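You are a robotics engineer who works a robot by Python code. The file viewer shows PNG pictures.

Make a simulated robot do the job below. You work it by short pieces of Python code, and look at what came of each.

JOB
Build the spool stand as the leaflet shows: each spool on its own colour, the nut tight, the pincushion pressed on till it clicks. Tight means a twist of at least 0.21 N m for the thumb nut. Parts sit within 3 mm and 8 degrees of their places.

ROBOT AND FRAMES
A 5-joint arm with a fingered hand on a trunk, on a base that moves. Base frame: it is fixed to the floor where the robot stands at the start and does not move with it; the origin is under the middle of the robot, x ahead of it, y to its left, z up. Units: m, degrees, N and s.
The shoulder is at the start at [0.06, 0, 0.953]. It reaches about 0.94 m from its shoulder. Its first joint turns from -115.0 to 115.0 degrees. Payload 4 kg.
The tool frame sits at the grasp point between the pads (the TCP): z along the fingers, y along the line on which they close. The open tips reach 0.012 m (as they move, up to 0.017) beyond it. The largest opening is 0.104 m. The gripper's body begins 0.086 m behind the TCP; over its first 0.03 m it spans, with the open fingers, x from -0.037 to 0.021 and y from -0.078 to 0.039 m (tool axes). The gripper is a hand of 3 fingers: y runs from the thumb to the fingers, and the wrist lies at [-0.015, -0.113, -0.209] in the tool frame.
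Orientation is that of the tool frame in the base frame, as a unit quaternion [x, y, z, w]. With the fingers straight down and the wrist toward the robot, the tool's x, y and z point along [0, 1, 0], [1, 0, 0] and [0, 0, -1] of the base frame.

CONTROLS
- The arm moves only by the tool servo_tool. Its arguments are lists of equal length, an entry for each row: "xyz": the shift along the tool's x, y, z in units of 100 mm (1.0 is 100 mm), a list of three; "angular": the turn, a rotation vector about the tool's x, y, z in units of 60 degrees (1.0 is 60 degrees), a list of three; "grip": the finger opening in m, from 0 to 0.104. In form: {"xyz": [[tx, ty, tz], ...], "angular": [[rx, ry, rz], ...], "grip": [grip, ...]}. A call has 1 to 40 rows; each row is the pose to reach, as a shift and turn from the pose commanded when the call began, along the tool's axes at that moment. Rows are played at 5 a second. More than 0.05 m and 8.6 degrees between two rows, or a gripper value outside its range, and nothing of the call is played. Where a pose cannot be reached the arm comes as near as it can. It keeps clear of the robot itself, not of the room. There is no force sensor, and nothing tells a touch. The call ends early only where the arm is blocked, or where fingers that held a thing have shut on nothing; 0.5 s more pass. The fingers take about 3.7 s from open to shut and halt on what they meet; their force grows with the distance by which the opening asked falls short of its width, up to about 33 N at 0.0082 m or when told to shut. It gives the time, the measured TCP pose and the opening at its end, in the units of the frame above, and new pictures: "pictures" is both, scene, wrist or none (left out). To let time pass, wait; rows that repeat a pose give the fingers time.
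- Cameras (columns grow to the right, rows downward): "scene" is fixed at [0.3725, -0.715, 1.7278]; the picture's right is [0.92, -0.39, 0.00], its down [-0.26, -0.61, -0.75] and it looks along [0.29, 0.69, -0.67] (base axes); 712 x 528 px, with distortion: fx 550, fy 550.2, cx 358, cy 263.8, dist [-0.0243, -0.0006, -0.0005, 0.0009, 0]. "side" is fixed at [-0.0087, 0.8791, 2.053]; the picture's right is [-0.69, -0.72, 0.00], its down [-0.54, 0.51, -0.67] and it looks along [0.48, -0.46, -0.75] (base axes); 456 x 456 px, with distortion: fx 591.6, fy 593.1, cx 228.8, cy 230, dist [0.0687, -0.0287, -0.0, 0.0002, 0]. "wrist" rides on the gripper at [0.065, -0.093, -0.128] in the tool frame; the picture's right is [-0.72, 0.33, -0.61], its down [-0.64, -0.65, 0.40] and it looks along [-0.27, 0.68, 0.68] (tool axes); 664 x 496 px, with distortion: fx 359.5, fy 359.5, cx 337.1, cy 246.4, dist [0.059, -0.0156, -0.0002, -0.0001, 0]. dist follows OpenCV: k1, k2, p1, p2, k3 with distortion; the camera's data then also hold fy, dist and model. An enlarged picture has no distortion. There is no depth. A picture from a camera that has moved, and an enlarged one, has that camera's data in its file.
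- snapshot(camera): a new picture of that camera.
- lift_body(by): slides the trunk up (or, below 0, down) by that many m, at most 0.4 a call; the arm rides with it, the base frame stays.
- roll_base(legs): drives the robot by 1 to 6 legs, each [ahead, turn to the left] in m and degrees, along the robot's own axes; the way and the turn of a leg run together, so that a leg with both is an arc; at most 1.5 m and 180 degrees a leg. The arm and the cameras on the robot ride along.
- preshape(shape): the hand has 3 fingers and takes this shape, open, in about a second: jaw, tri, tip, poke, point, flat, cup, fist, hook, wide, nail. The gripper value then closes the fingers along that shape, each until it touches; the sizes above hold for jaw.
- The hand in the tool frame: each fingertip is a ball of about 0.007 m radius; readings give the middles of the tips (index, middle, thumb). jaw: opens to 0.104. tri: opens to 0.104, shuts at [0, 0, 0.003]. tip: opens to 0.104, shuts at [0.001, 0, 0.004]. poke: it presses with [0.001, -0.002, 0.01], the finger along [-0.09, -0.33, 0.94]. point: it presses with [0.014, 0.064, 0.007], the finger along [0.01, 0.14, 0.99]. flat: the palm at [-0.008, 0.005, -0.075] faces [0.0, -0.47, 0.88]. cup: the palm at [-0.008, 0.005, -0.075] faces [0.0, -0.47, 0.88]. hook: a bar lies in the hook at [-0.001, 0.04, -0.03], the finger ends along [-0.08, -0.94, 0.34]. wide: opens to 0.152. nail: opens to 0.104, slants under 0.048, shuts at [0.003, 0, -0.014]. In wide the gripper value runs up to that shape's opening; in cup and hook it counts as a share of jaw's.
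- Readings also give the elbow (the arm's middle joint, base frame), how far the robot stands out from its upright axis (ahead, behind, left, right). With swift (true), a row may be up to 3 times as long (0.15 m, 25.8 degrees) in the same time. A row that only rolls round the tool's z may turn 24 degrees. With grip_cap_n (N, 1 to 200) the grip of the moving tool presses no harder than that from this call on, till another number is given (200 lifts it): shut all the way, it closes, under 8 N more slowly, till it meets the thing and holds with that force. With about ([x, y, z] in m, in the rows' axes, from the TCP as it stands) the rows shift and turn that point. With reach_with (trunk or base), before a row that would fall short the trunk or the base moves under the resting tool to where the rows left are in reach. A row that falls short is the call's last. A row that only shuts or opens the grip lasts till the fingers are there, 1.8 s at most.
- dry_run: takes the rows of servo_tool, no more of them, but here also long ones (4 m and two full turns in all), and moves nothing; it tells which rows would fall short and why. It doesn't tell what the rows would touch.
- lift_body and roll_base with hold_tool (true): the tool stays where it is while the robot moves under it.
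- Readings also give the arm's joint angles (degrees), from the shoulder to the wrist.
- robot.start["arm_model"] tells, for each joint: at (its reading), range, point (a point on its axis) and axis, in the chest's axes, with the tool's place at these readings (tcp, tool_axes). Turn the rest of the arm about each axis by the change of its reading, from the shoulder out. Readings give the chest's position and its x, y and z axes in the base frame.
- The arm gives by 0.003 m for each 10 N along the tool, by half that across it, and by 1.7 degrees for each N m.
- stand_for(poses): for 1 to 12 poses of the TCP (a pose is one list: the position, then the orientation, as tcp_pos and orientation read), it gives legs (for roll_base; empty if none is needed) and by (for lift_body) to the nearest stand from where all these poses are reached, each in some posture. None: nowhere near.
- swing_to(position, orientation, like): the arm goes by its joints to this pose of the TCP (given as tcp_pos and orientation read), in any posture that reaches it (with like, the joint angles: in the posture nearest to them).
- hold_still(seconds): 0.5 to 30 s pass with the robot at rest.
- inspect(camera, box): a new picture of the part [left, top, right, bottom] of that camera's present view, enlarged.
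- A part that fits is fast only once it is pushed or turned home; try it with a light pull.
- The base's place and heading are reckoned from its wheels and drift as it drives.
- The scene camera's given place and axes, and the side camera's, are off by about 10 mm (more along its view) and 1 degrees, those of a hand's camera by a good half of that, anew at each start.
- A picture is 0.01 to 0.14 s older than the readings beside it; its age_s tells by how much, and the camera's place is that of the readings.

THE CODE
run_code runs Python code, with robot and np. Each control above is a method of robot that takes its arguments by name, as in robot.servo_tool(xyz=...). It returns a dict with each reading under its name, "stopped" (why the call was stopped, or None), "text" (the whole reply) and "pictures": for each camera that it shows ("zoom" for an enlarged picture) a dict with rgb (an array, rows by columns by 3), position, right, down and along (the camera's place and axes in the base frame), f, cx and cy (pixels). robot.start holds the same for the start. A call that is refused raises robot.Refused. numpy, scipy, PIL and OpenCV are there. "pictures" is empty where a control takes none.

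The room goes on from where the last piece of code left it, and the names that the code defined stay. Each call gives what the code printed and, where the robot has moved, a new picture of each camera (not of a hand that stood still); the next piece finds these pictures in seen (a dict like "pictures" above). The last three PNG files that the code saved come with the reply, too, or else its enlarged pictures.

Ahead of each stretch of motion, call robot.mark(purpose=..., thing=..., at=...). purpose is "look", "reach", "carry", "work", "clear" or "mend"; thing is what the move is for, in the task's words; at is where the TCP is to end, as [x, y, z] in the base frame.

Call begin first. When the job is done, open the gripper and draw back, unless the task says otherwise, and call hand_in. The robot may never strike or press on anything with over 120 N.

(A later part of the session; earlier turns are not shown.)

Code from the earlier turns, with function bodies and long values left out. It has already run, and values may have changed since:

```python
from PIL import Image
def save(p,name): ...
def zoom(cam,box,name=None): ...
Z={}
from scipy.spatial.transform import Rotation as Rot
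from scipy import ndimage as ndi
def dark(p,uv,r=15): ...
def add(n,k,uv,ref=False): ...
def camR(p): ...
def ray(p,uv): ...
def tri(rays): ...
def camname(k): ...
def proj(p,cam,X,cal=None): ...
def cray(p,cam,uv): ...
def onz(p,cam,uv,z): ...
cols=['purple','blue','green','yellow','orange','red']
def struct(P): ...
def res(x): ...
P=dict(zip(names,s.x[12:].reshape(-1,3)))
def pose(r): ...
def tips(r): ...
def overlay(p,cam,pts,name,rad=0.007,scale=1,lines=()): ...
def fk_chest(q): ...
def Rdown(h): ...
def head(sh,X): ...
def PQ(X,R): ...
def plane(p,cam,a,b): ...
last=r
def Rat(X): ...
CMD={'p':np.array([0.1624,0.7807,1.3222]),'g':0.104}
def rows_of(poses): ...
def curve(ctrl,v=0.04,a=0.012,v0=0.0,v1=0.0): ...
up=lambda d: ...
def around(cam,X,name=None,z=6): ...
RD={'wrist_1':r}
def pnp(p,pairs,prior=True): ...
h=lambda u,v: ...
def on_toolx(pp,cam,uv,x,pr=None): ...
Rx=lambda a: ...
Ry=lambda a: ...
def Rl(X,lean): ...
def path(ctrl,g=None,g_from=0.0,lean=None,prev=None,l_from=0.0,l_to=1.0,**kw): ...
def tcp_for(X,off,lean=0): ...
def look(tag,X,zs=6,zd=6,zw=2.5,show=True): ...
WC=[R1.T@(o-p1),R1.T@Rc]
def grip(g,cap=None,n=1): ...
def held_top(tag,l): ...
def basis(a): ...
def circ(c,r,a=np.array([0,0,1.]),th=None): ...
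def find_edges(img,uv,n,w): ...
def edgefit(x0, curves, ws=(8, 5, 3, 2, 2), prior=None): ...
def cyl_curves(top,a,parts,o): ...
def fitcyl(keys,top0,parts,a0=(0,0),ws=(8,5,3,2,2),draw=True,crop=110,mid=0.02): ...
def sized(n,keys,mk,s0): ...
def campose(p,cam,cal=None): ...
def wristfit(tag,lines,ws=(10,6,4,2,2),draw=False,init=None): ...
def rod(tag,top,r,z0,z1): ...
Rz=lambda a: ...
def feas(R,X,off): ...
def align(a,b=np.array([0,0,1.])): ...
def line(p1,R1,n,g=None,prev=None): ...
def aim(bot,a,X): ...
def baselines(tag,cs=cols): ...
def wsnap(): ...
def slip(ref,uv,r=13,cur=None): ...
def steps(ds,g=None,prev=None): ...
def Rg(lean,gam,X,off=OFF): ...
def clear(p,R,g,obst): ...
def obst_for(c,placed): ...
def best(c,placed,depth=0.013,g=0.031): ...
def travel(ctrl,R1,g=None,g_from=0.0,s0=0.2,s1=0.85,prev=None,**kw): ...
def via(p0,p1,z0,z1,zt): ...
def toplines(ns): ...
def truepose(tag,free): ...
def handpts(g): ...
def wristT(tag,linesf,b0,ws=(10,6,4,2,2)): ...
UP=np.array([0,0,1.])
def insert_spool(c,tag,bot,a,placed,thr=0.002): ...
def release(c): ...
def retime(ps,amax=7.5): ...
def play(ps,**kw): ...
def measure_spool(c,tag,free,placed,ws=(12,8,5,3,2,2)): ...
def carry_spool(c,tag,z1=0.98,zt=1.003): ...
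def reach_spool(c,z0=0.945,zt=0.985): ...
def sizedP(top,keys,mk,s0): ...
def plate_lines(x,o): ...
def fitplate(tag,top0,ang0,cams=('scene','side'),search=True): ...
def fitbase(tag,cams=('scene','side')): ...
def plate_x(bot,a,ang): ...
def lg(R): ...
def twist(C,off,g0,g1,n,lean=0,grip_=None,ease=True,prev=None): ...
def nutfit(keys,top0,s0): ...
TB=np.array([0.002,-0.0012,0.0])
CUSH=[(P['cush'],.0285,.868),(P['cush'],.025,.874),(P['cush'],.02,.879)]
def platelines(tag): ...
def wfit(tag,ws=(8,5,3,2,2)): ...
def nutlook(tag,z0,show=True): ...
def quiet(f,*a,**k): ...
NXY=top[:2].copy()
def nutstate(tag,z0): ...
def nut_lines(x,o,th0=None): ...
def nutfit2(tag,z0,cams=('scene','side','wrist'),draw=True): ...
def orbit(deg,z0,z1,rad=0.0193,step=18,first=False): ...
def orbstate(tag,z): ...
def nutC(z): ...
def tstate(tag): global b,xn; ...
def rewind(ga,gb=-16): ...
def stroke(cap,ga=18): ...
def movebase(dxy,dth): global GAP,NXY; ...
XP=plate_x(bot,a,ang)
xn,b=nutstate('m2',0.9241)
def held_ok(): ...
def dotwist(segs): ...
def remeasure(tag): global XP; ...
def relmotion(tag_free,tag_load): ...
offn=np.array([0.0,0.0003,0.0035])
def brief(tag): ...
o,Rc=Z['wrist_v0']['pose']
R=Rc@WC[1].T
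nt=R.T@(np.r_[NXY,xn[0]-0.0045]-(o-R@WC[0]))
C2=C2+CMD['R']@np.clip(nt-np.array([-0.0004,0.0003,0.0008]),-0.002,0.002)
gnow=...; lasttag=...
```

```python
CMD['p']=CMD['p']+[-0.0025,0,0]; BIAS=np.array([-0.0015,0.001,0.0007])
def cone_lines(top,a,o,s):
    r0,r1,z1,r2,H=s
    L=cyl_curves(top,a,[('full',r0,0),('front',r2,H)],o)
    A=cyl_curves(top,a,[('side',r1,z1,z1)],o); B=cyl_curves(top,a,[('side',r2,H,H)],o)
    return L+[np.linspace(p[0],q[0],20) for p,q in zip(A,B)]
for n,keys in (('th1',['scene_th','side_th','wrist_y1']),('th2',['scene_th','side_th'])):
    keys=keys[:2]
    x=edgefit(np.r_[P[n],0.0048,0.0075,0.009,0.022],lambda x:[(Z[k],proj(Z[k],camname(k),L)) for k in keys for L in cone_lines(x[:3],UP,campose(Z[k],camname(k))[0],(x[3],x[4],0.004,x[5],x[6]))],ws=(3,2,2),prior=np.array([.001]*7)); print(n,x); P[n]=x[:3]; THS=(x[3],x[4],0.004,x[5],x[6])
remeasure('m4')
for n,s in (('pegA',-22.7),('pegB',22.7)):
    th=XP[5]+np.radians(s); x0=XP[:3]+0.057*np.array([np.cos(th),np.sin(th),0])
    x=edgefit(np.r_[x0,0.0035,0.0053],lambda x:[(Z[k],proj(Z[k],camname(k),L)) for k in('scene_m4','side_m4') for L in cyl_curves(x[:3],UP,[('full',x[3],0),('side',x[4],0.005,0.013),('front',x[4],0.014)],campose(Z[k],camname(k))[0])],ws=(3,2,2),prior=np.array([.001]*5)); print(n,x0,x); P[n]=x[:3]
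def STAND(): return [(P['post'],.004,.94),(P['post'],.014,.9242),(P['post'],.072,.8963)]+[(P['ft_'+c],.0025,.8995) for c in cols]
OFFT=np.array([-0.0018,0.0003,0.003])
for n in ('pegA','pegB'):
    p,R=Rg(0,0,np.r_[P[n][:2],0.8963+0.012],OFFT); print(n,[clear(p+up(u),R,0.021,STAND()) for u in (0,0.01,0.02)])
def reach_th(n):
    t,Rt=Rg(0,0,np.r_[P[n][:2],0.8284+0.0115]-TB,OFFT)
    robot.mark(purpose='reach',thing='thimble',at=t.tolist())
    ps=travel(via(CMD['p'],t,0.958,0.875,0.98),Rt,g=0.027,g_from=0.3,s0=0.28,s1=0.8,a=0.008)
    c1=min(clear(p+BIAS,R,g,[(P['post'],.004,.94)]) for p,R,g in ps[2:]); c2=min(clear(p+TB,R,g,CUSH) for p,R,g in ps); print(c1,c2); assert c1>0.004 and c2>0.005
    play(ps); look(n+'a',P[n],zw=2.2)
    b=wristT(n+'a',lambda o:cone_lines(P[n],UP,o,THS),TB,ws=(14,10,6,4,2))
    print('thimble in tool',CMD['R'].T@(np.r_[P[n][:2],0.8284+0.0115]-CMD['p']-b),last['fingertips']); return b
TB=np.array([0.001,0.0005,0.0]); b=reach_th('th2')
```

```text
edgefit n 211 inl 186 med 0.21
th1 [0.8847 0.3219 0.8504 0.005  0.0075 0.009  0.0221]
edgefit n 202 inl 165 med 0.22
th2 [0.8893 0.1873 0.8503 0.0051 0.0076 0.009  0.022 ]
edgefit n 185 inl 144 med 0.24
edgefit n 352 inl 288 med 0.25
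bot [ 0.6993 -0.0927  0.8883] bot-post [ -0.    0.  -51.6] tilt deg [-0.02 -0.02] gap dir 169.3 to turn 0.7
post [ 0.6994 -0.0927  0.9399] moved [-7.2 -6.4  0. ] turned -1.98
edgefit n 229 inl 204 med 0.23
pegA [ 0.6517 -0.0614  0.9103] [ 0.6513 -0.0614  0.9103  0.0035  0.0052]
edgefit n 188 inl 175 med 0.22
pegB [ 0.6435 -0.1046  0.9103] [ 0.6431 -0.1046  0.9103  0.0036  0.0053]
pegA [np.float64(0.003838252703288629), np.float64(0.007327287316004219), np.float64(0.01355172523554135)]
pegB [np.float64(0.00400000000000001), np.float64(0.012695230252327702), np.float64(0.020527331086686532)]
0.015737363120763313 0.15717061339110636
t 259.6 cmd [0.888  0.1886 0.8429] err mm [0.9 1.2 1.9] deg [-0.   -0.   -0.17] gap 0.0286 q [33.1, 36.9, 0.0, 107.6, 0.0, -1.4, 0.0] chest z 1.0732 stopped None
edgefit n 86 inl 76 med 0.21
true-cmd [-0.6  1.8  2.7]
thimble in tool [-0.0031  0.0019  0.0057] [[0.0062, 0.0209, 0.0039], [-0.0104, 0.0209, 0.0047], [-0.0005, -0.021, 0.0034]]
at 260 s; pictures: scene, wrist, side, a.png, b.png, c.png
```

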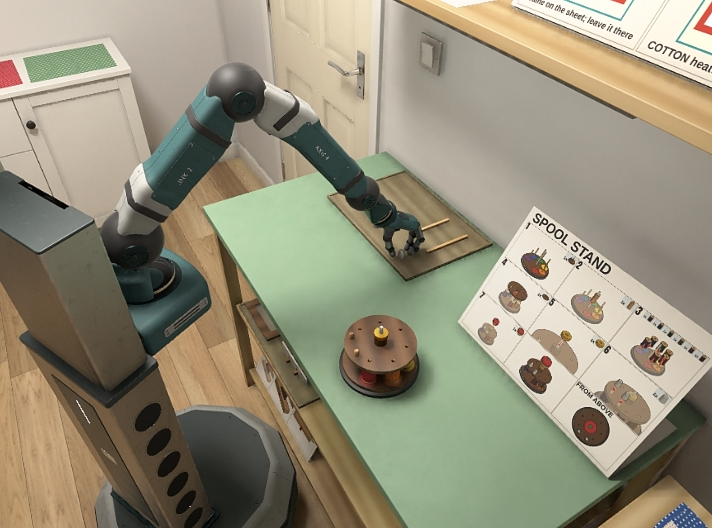

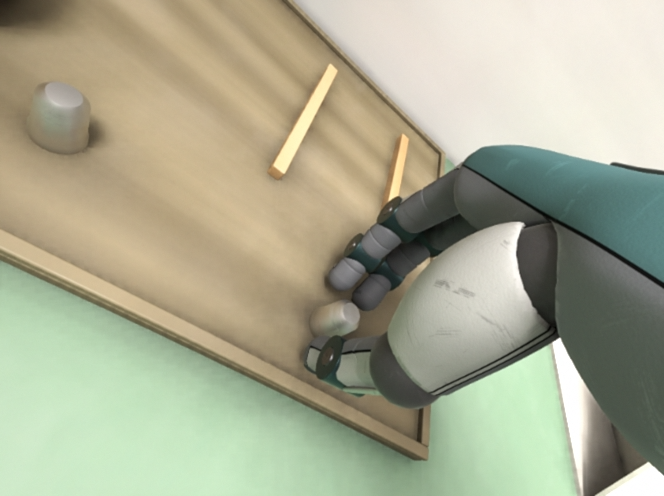

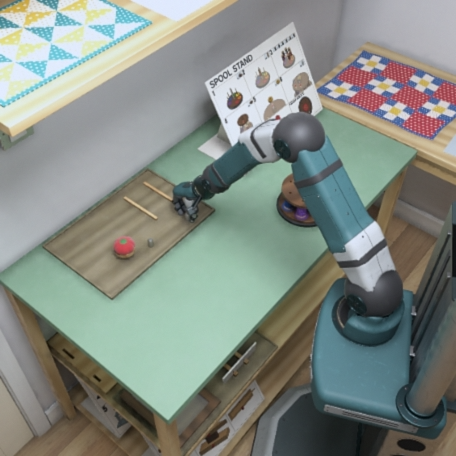

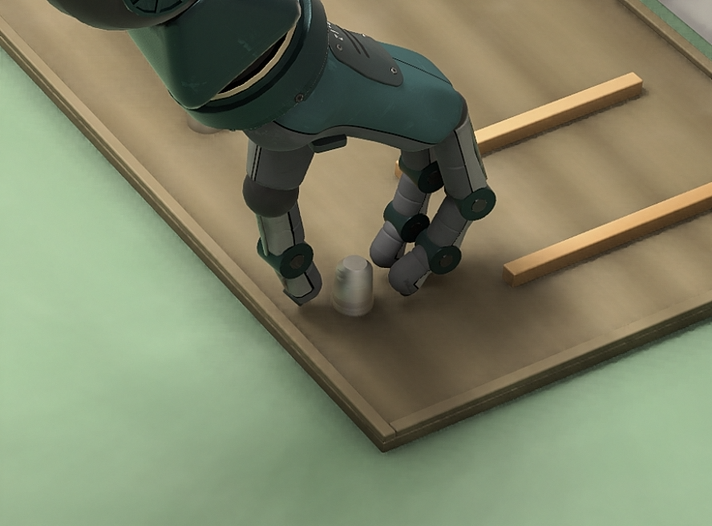

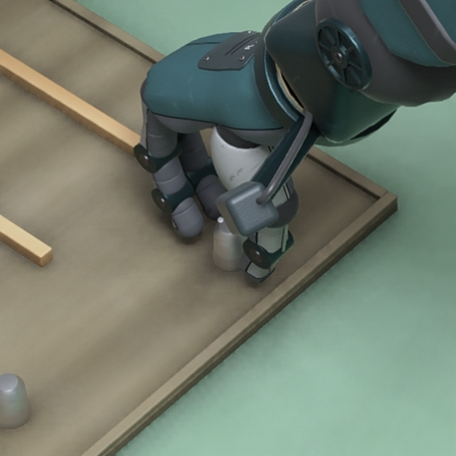

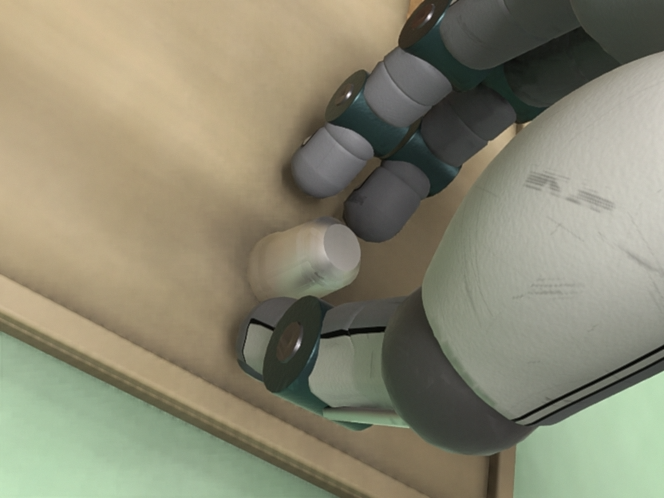

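```python
def grab_th(n,b):
    e=np.r_[P[n][:2],0.8284+0.0115]-CMD['p']-b-CMD['R']@np.array([-0.0018,0.0008,0.003])
    r=play(steps([e*0.6,e,e,e],g=0.0),grip_cap_n=6); print(r['fingertips'])
    look(n+'b',P[n],zw=2.2)
def fitth(keys,top0,ws=(8,5,3,2,2)):
    f=lambda x,k: cone_lines(x[:3],np.array([x[3],x[4],1.]),campose(Z[k],camname(k))[0],THS)
    x=edgefit(np.r_[top0,0,0],lambda x:[(Z[k],proj(Z[k],camname(k),L)) for k in keys for L in f(x,k)],ws,prior=np.array([.01,.01,.01,.15,.15]))
    ims=[]
    for k in keys:
        c=camname(k); im=overlay(Z[k],c,[],None,scale=3,lines=f(x,k)); uv=(proj(Z[k],c,x[:3]-up(0.015))*3).astype(int); ims.append(np.array(Image.fromarray(im).crop((uv[0]-220,uv[1]-220,uv[0]+220,uv[1]+220))))
    Image.fromarray(np.hstack(ims)).save('fit.png'); a=np.array([x[3],x[4],1.]); return x[:3],a/np.linalg.norm(a)
grab_th('th2',b)
top,a=fitth(['scene_th2b','side_th2b'],P['th2']); print(top-P['th2'],np.degrees(a[:2]))
```

```text
t 260.8 cmd [0.8891 0.1874 0.8402] err mm [2.2 0.6 0.5] deg [-0.   -0.16 -0.  ] gap 0.0113 q [33.2, 37.5, 0.0, 107.3, 0.0, -1.7, -0.1] chest z 1.0732 stopped None
[[0.0058, 0.0124, 0.0034], [-0.0109, 0.0075, 0.0039], [0.0001, -0.0158, 0.0028]]
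edgefit n 168 inl 114 med 0.25
[-0.0018  0.0004  0.0005] [ 0.336  -0.7202]
at 261 s; pictures: scene, wrist, side, b.png, c.png, fit.png
```

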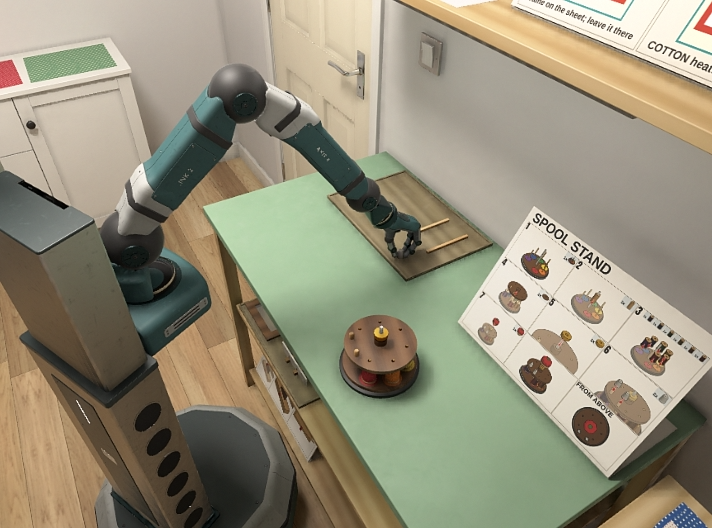

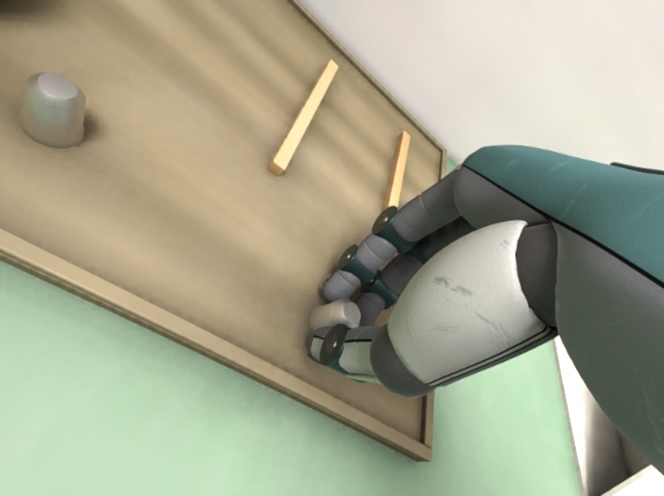

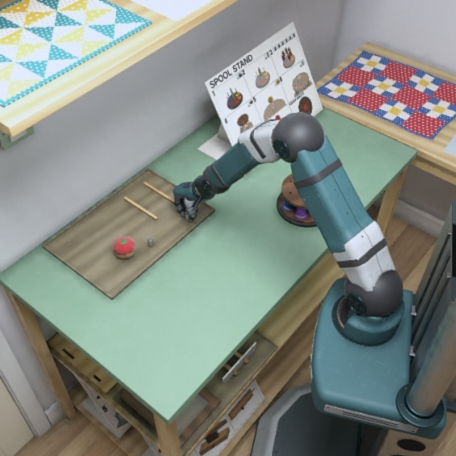

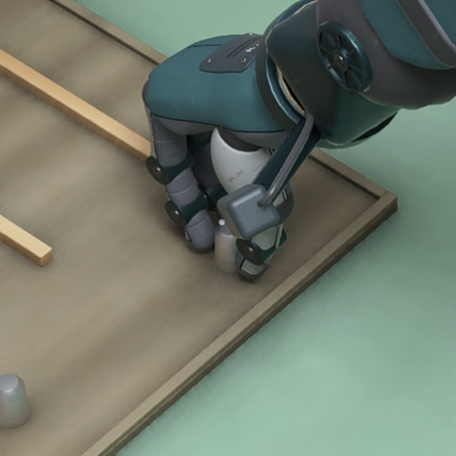

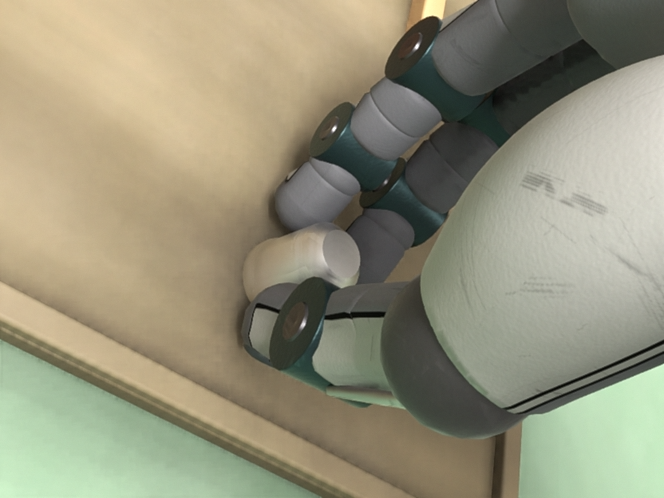

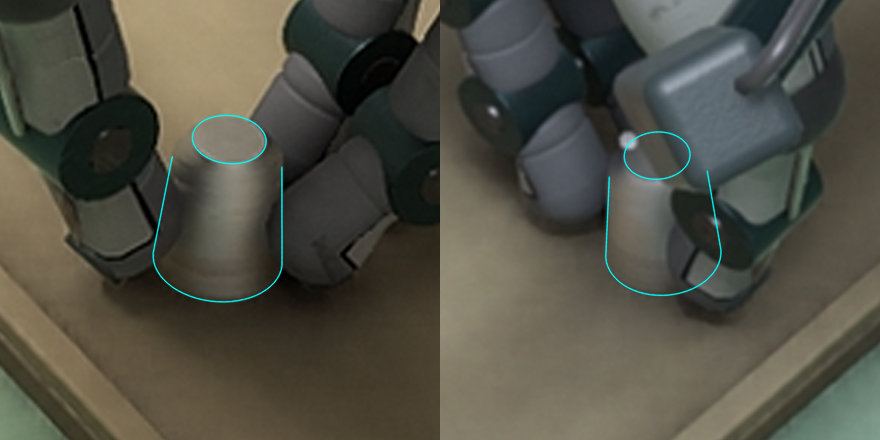

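```python
def carry_th(top,b,peg,tag):
    global BIAS
    grip(0.0,n=2)
    off=CMD['R'].T@(top-CMD['p']-b); t,Rt=feas(CMD['R'],P[peg]+up(0.022+0.007)-BIAS,off)
    robot.mark(purpose='carry',thing='thimble',at=(t-up(0.021)).tolist())
    ctrl=via(CMD['p'],t,0.88,t[2]+0.008,0.968); ctrl[2]=ctrl[2]+[-0.03,0.01,0]
    ps=travel(ctrl,Rt,v=0.036,a=0.008); cl=min(clear(p+BIAS,R,0.012,STAND()) for p,R,g in ps); print(cl); assert cl>0.008
    r=play(ps); print(r['fingertips'])
    look(tag,P[peg]+up(0.01),zw=1.6); pt,Rtr=wfit(tag)
    top,a=fitth([c+'_'+tag for c in('scene','side','wrist')],P[peg]+up(0.029),ws=(12,8,5,3,2,2)); bot=top-a*0.022
    print('bot-peg',((bot-P[peg])*1000).round(1),'tilt',np.degrees(a[:2]).round(1)); BIAS=pt-CMD['p']; return bot,a
bot,a=carry_th(top,b,'pegB','thB')
```

```text
t 261.3 cmd [0.8891 0.1874 0.8402] err mm [2.1 0.6 0.3] deg [-0.   -0.16 -0.  ] gap 0.0114 q [33.2, 37.5, 0.0, 107.3, 0.0, -1.7, -0.1] chest z 1.0732 stopped None
[[0.0071, 0.0116, 0.0041], [-0.0106, 0.0087, 0.003], [-0.0003, -0.0149, 0.0031]]
0.021936569711941047
t 265.6 cmd [ 0.6463 -0.1051  0.9308] err mm [ 1.   0.3 -1.2] deg [ 0.05 -0.1  -0.5 ] gap 0.0107 q [74.3, 8.4, 0.0, 135.3, 0.0, -0.6, 0.0] chest z 1.0732 stopped None
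[[0.0061, 0.0105, 0.0037], [-0.0101, 0.0088, 0.0041], [-0.0003, -0.0149, 0.0031]]
edgefit n 365 inl 313 med 0.24
wrist shift mm [-1.6  1.9 -1.8] deg [ 0.19 -0.04 -0.27]
true-cmd [-2.6  2.8 -0.9]
edgefit n 195 inl 111 med 0.6
bot-peg [-3.  -2.5  7.3] tilt [7.4 8.6]
at 266 s; pictures: scene, wrist, side, b.png, c.png, fit.png
```

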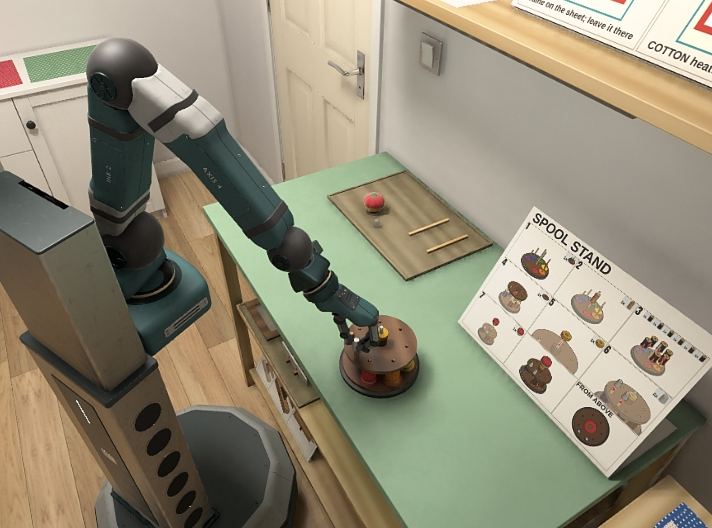

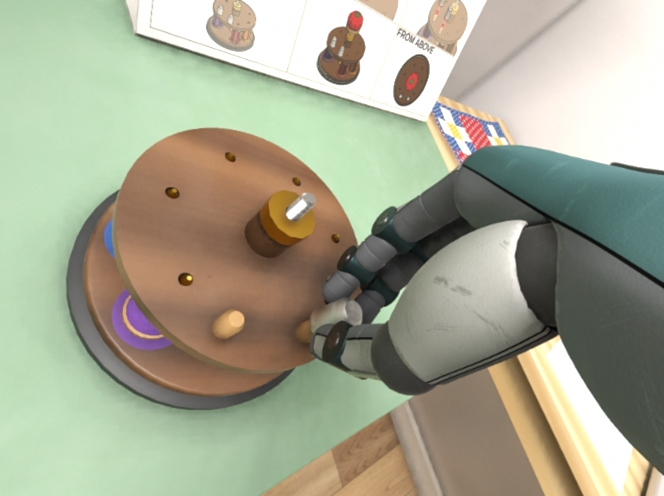

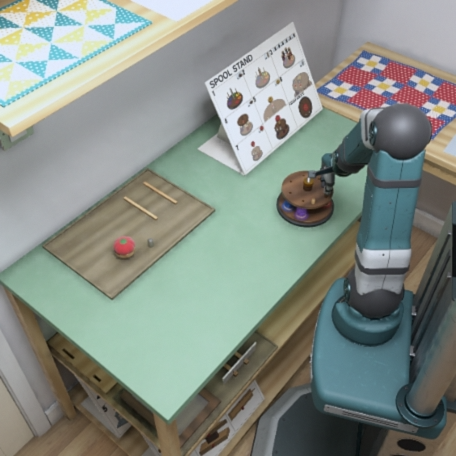

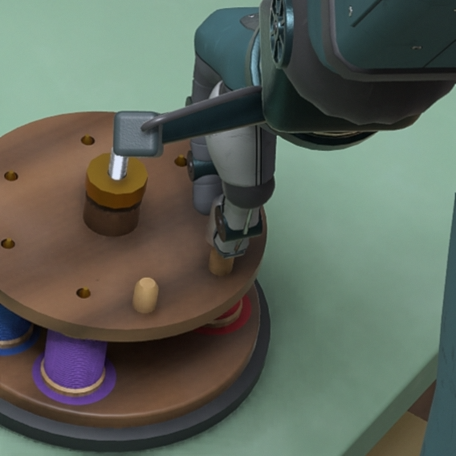

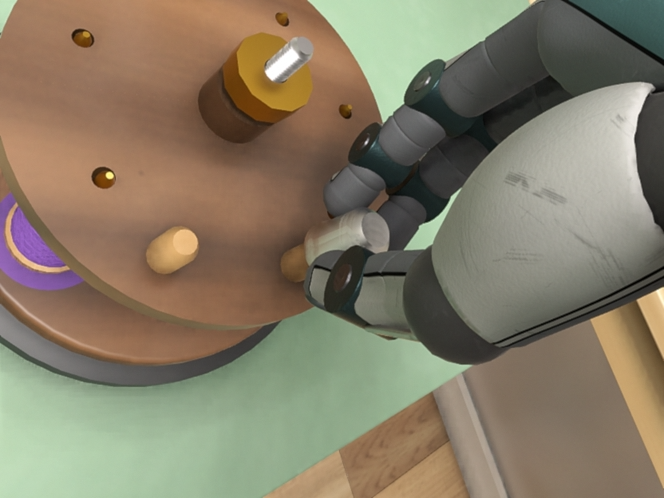

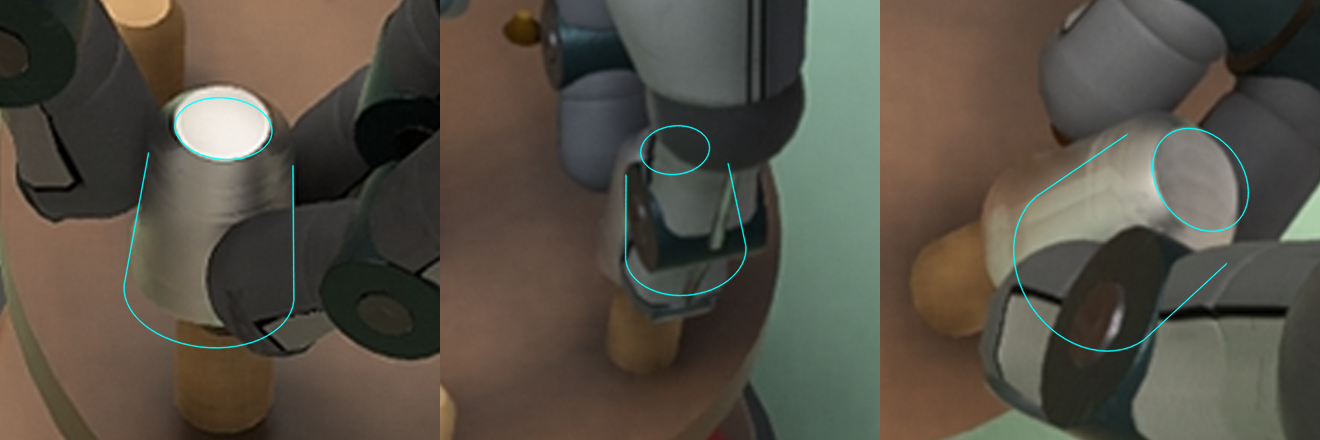

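```python
def gradimgs(k):
    im=Z[k]['rgb'].astype(float)**0.5*16
    return [[ndi.gaussian_filter(im[...,c],1.0,order=o) for c in range(3)] for o in((0,1),(1,0))]
def gscore(G,k,lines):
    s=0
    for L in lines:
        uv=proj(Z[k],camname(k),L); d=np.gradient(uv,axis=0); n=np.stack([-d[:,1],d[:,0]],1); n/=np.linalg.norm(n,axis=1)[:,None]
        g=np.sqrt(sum((ndi.map_coordinates(G[0][ch],[uv[:,1],uv[:,0]],order=1)*n[:,0]+ndi.map_coordinates(G[1][ch],[uv[:,1],uv[:,0]],order=1)*n[:,1])**2 for ch in range(3))); s+=np.minimum(g,15).sum()
    return s
def fitth2(tag,top0):
    keys=[c+'_'+tag for c in('scene','side','wrist')]; G={k:gradimgs(k) for k in keys}; res=[]; rng=np.random.default_rng(0)
    for i in range(14):
        t,a=quiet(fitth,keys,top0+(rng.normal(0,0.002,3) if i else 0),ws=(5,4,3,2,2))
        res.append((sum(gscore(G[k],k,cone_lines(t,a,campose(Z[k],camname(k))[0],THS)) for k in keys),t,a))
    res.sort(key=lambda r:-r[0]); print([round(r[0]) for r in res]); _,t,a=res[0]; ims=[]
    for k in keys:
        c=camname(k); im=overlay(Z[k],c,[],None,scale=3,lines=cone_lines(t,a,campose(Z[k],c)[0],THS)); uv=(proj(Z[k],c,t-up(0.015))*3).astype(int); ims.append(np.array(Image.fromarray(im).crop((uv[0]-220,uv[1]-220,uv[0]+220,uv[1]+220))))
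    Image.fromarray(np.hstack(ims)).save('fit.png'); return t,a
top,a=fitth2('thB',P['pegB']+up(0.028)+[-0.001,0.002,0]); bot=top-a*0.022
print('bot-peg',((bot-P['pegB'])*1000).round(1),'tilt',np.degrees(a[:2]).round(1))
```

```text
[2937, 2933, 2932, 2931, 2930, 2930, 2921, 2740, 2629, 2311, 2306, 2291, 2276, 1842]
bot-peg [-0.7  1.5  6.9] tilt [ 1.6 -0.3]
at 266 s; pictures: fit.png
```

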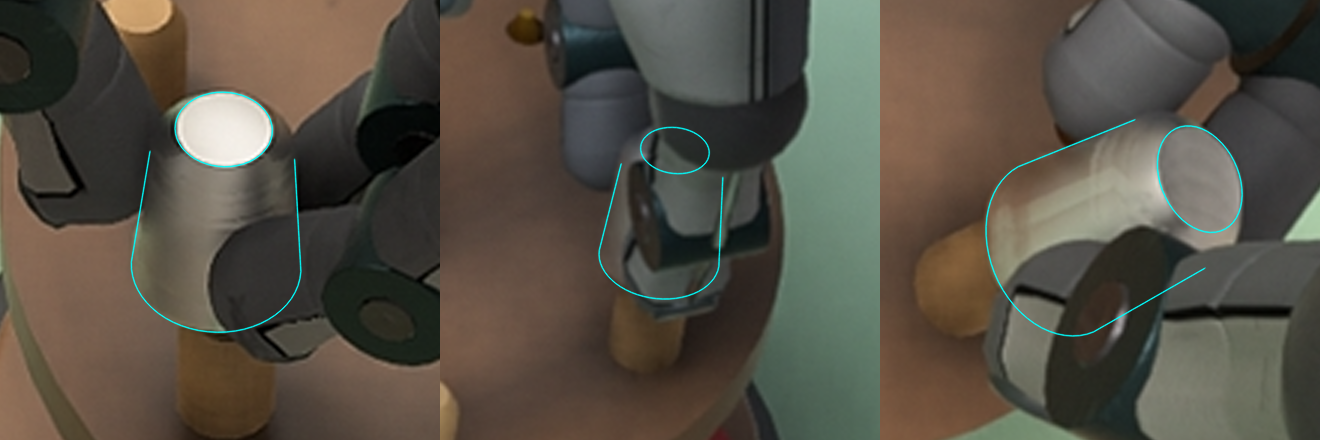

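```python
p1,R1=aim(bot,a,P['pegB']+up(0.002))
print(p1-CMD['p'])
r=play(steps([up(-0.004),up(-0.008),up(-0.012),up(-0.015)],prev=line(p1,R1,3)))
print(r['fingertips'])
look('thB2',P['pegB'],zw=2.0)
t,aa=fitth2('thB2',P['pegB']+up(0.009)); print(t,aa,(t-aa*0.022-P['pegB'])*1000)
```

```text
[ 0.0003 -0.0015 -0.0048]
t 267.2 cmd [ 0.6466 -0.1067  0.9109] err mm [0.2 1.  2. ] deg [-0.02  0.06 -0.26] gap 0.0095 q [74.6, 11.3, 0.0, 136.6, 0.0, -6.3, 1.4] chest z 1.0732 stopped None
[[0.0061, 0.0105, 0.0037], [-0.0101, 0.0088, 0.0041], [-0.0003, -0.0149, 0.0031]]
[2917, 2900, 2765, 2656, 2653, 2648, 2463, 2461, 2455, 2454, 2434, 2384, 1920, 1677]
[ 0.6443 -0.107   0.9218] [-0.0426  0.0475  0.998 ] [  2.1202  -3.4969 -10.4703]
at 267 s; pictures: scene, wrist, side, b.png, c.png, fit.png
```

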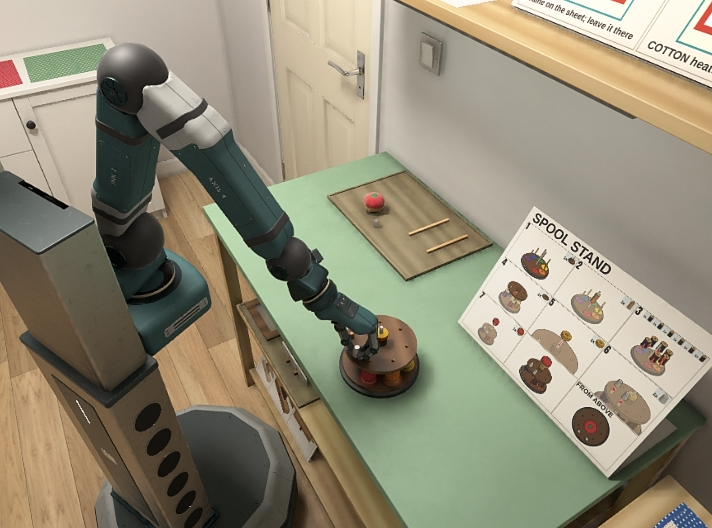

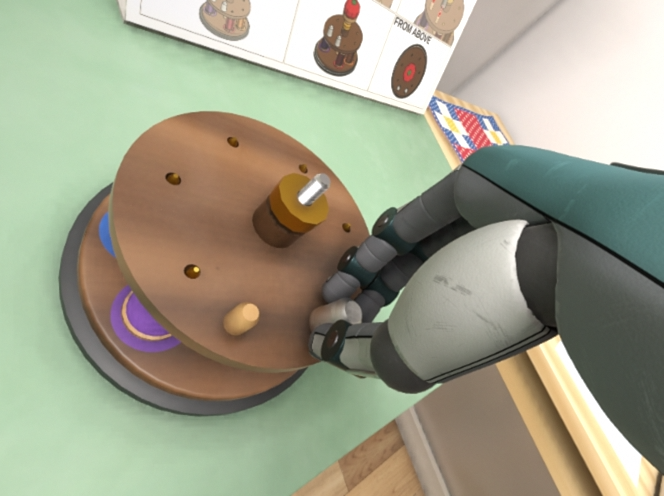

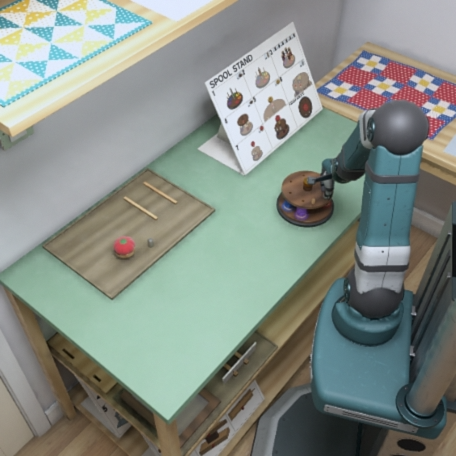

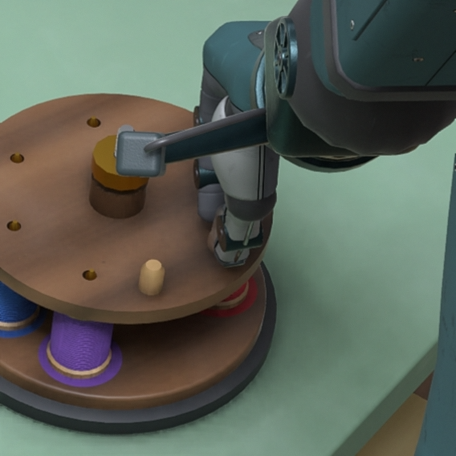

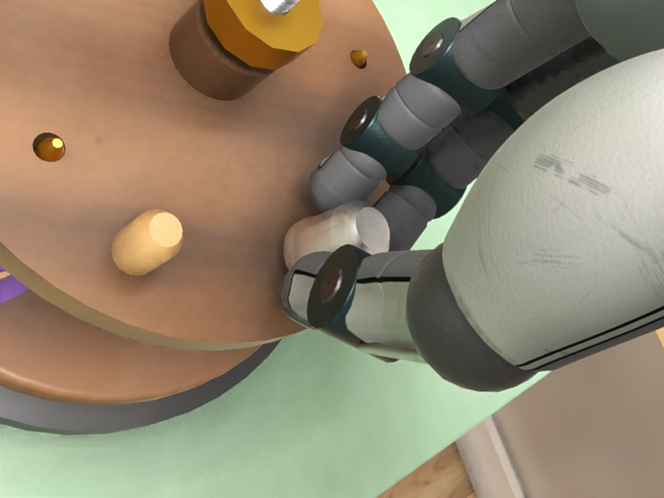

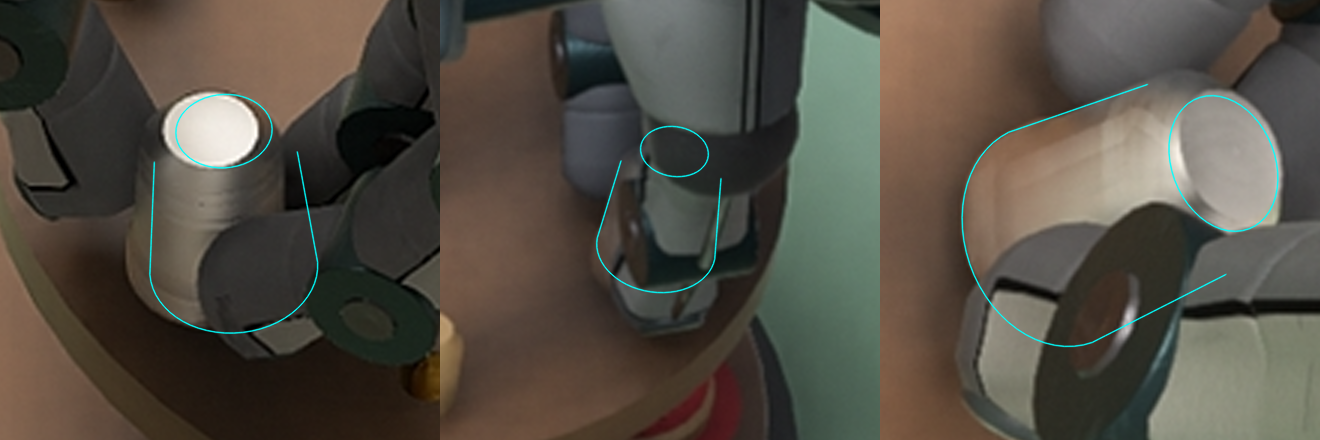

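```python
pt,Rtr=wfit('thB2'); print(pt,(pt-CMD['p'])*1000)
p_prev=RD['thB'][0]['p']+BIAS if 'thB' in RD else None
print(p_prev, None if p_prev is None else (bot+pt-p_prev-P['pegB'])*1000)
t,aa=fitth(['scene_thB2','wrist_thB2'],P['pegB']+up(0.0105),ws=(5,4,3,2,2)); print(t,aa,(t-aa*0.022-P['pegB'])*1000)
```

```text
edgefit n 312 inl 272 med 0.23
wrist shift mm [ 0.4 -0.6  1.5] deg [ 0.09  0.09 -0.13]
true-cmd [-2.   1.9  0.9]
[ 0.6446 -0.1048  0.9119] [-1.9978  1.8721  0.9099]
[ 0.6437 -0.1024  0.9298] [  0.1845  -0.9251 -11.0716]
edgefit n 179 inl 156 med 0.24
[ 0.6434 -0.1056  0.9208] [-0.0139 -0.0171  0.9998] [  0.5982  -0.6935 -11.5391]
at 267 s; pictures: fit.png
```

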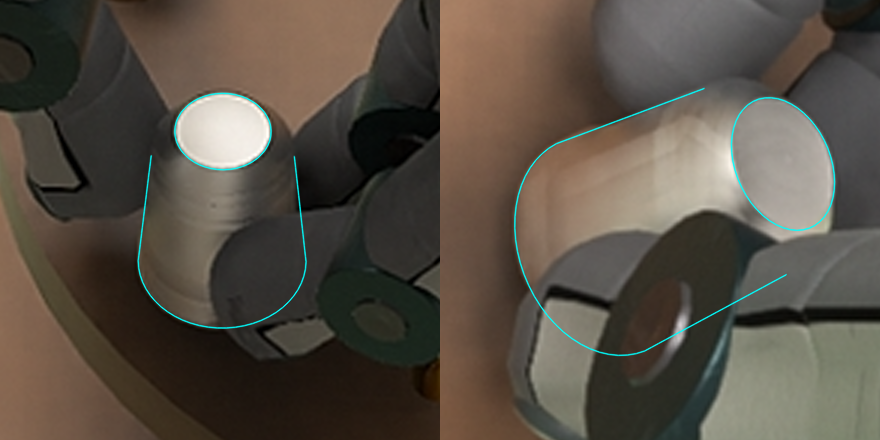

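```python
r=play(steps([[-0.0003,0.0005,-0.003]]))
robot.mark(purpose='clear',thing='thimble',at=(CMD['p']+up(0.05)).tolist())
grip(0.023)
look('thB3',P['pegB'],zw=2.0)
t,aa=fitth(['scene_thB3','wrist_thB3'],P['pegB']+up(0.008),ws=(5,4,3,2,2)); print(t,aa,(t-aa*0.022-P['pegB'])*1000)
```

```text
t 267.9 cmd [ 0.6463 -0.1062  0.9079] err mm [ 1.7 -0.   0.7] deg [-0.23 -0.03 -0.16] gap 0.0096 q [74.7, 11.7, 0.0, 136.8, 0.0, -7.0, 1.3] chest z 1.0733 stopped None
t 268.9 cmd [ 0.6463 -0.1062  0.9079] err mm [ 0.8 -0.8  0.5] deg [ 0.02 -0.05 -0.16] gap 0.0232 q [74.7, 11.8, 0.0, 136.9, 0.0, -7.1, 1.3] chest z 1.0732 stopped None
[[0.0055, 0.0189, 0.0044], [-0.0113, 0.0184, 0.0039], [-0.0006, -0.0198, 0.0035]]
edgefit n 152 inl 121 med 0.28
[ 0.6429 -0.1037  0.9164] [-0.0051 -0.0118  0.9999] [ -0.1477   1.0988 -15.9575]
at 269 s; pictures: scene, wrist, side, b.png, c.png, fit.png
```

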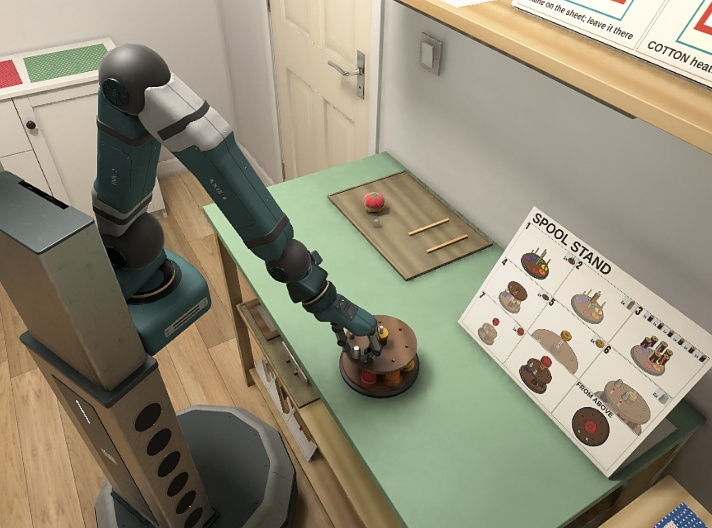

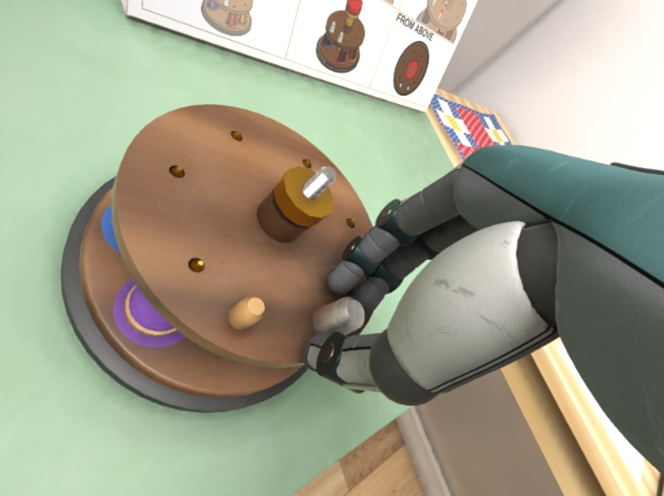

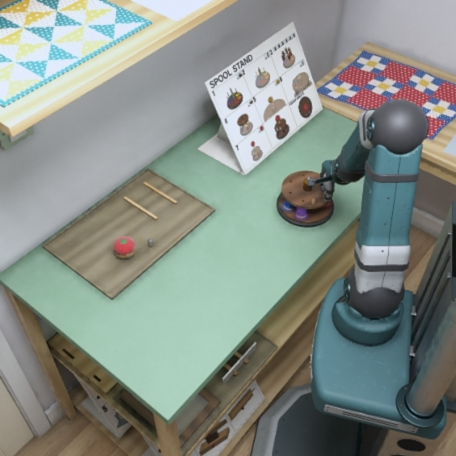

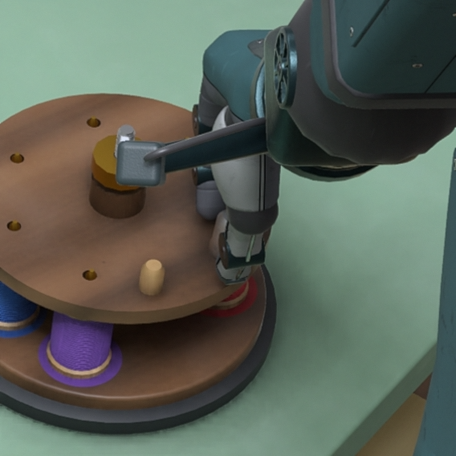

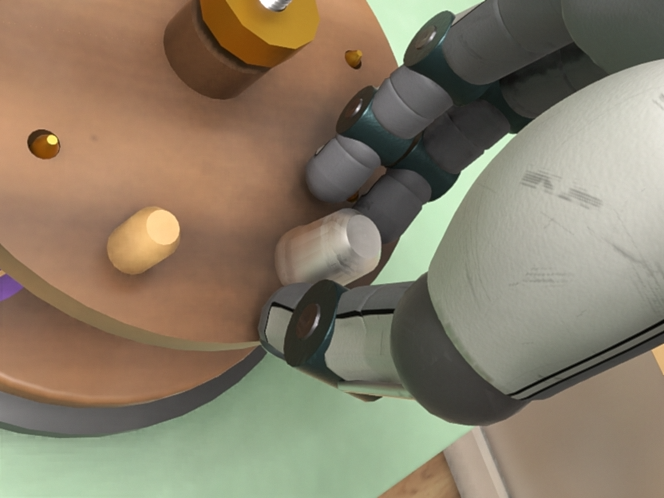

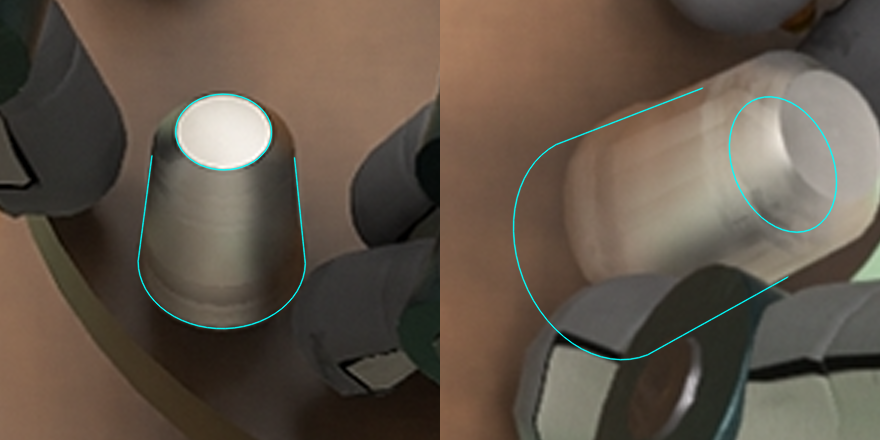

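```python
TB=np.array([-0.0005,0.0015,0.0015])
b=reach_th('th1'); print(b)
```

```text
0.03008820222654398 0.015992113927201897
t 273.7 cmd [0.8845 0.3221 0.8414] err mm [ 1.1 -0.5  0.9] deg [-0.14 -0.18  0.01] gap 0.0252 q [20.2, 38.9, 0.0, 104.7, 0.0, -0.7, -0.1] chest z 1.0732 stopped None
edgefit n 100 inl 82 med 0.28
true-cmd [ 0.  -0.1 -0.1]
thimble in tool [-0.0002  0.0001  0.0014] [[0.0061, 0.0205, 0.0046], [-0.0108, 0.0211, 0.0042], [-0.0005, -0.0207, 0.0029]]
[ 0.     -0.0001 -0.0001]
at 274 s; pictures: scene, wrist, side, a.png, b.png, c.png
```

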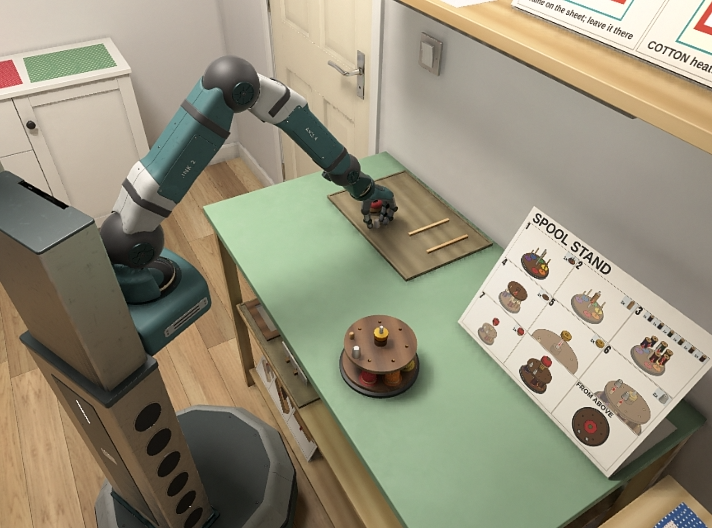

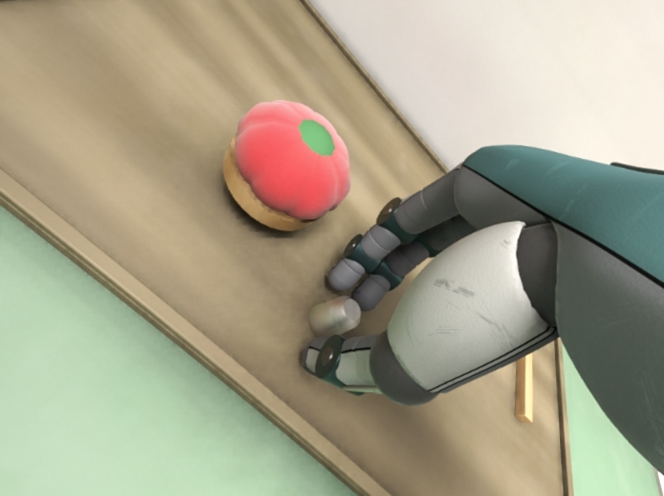

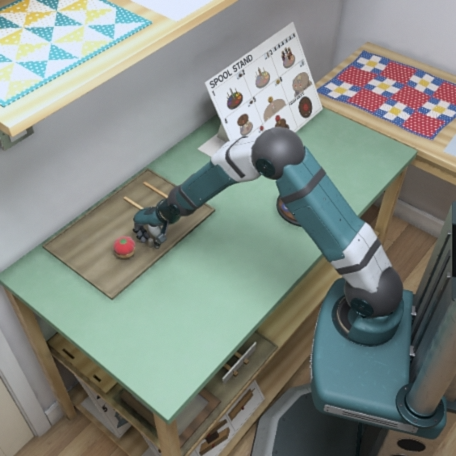

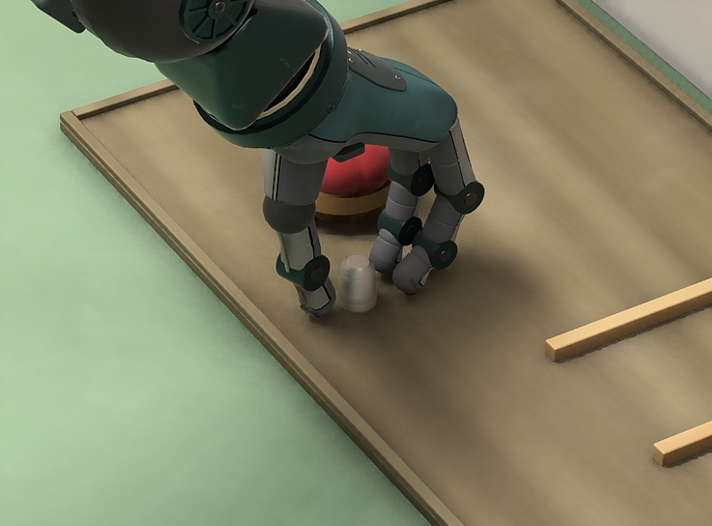

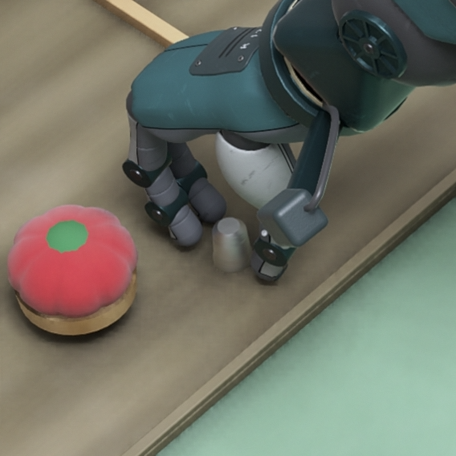

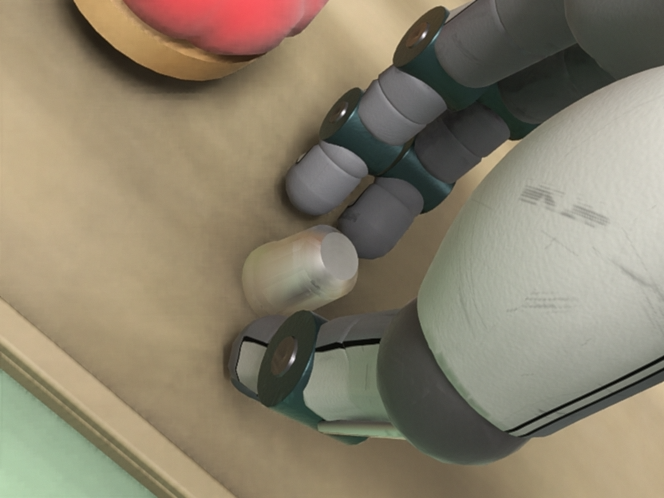

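```python
grab_th('th1',b)
top,a=fitth(['scene_th1b','side_th1b'],P['th1']); print(top,a,(top-P['th1'])*1000)
```

```text
t 275.0 cmd [0.8835 0.3235 0.843 ] err mm [-0.4 -1.4  1.3] deg [-0.16 -0.02  0.01] gap 0.0082 q [20.2, 38.6, 0.0, 105.0, 0.0, -0.6, -0.1] chest z 1.0732 stopped None
[[0.006, 0.0108, 0.0039], [-0.0115, 0.0116, 0.0034], [0.0001, -0.0128, 0.0027]]
edgefit n 183 inl 137 med 0.27
[0.8844 0.3197 0.851 ] [0.0109 0.009  0.9999] [-0.2985 -2.2395  0.6734]
at 275 s; pictures: scene, wrist, side, b.png, c.png, fit.png
```

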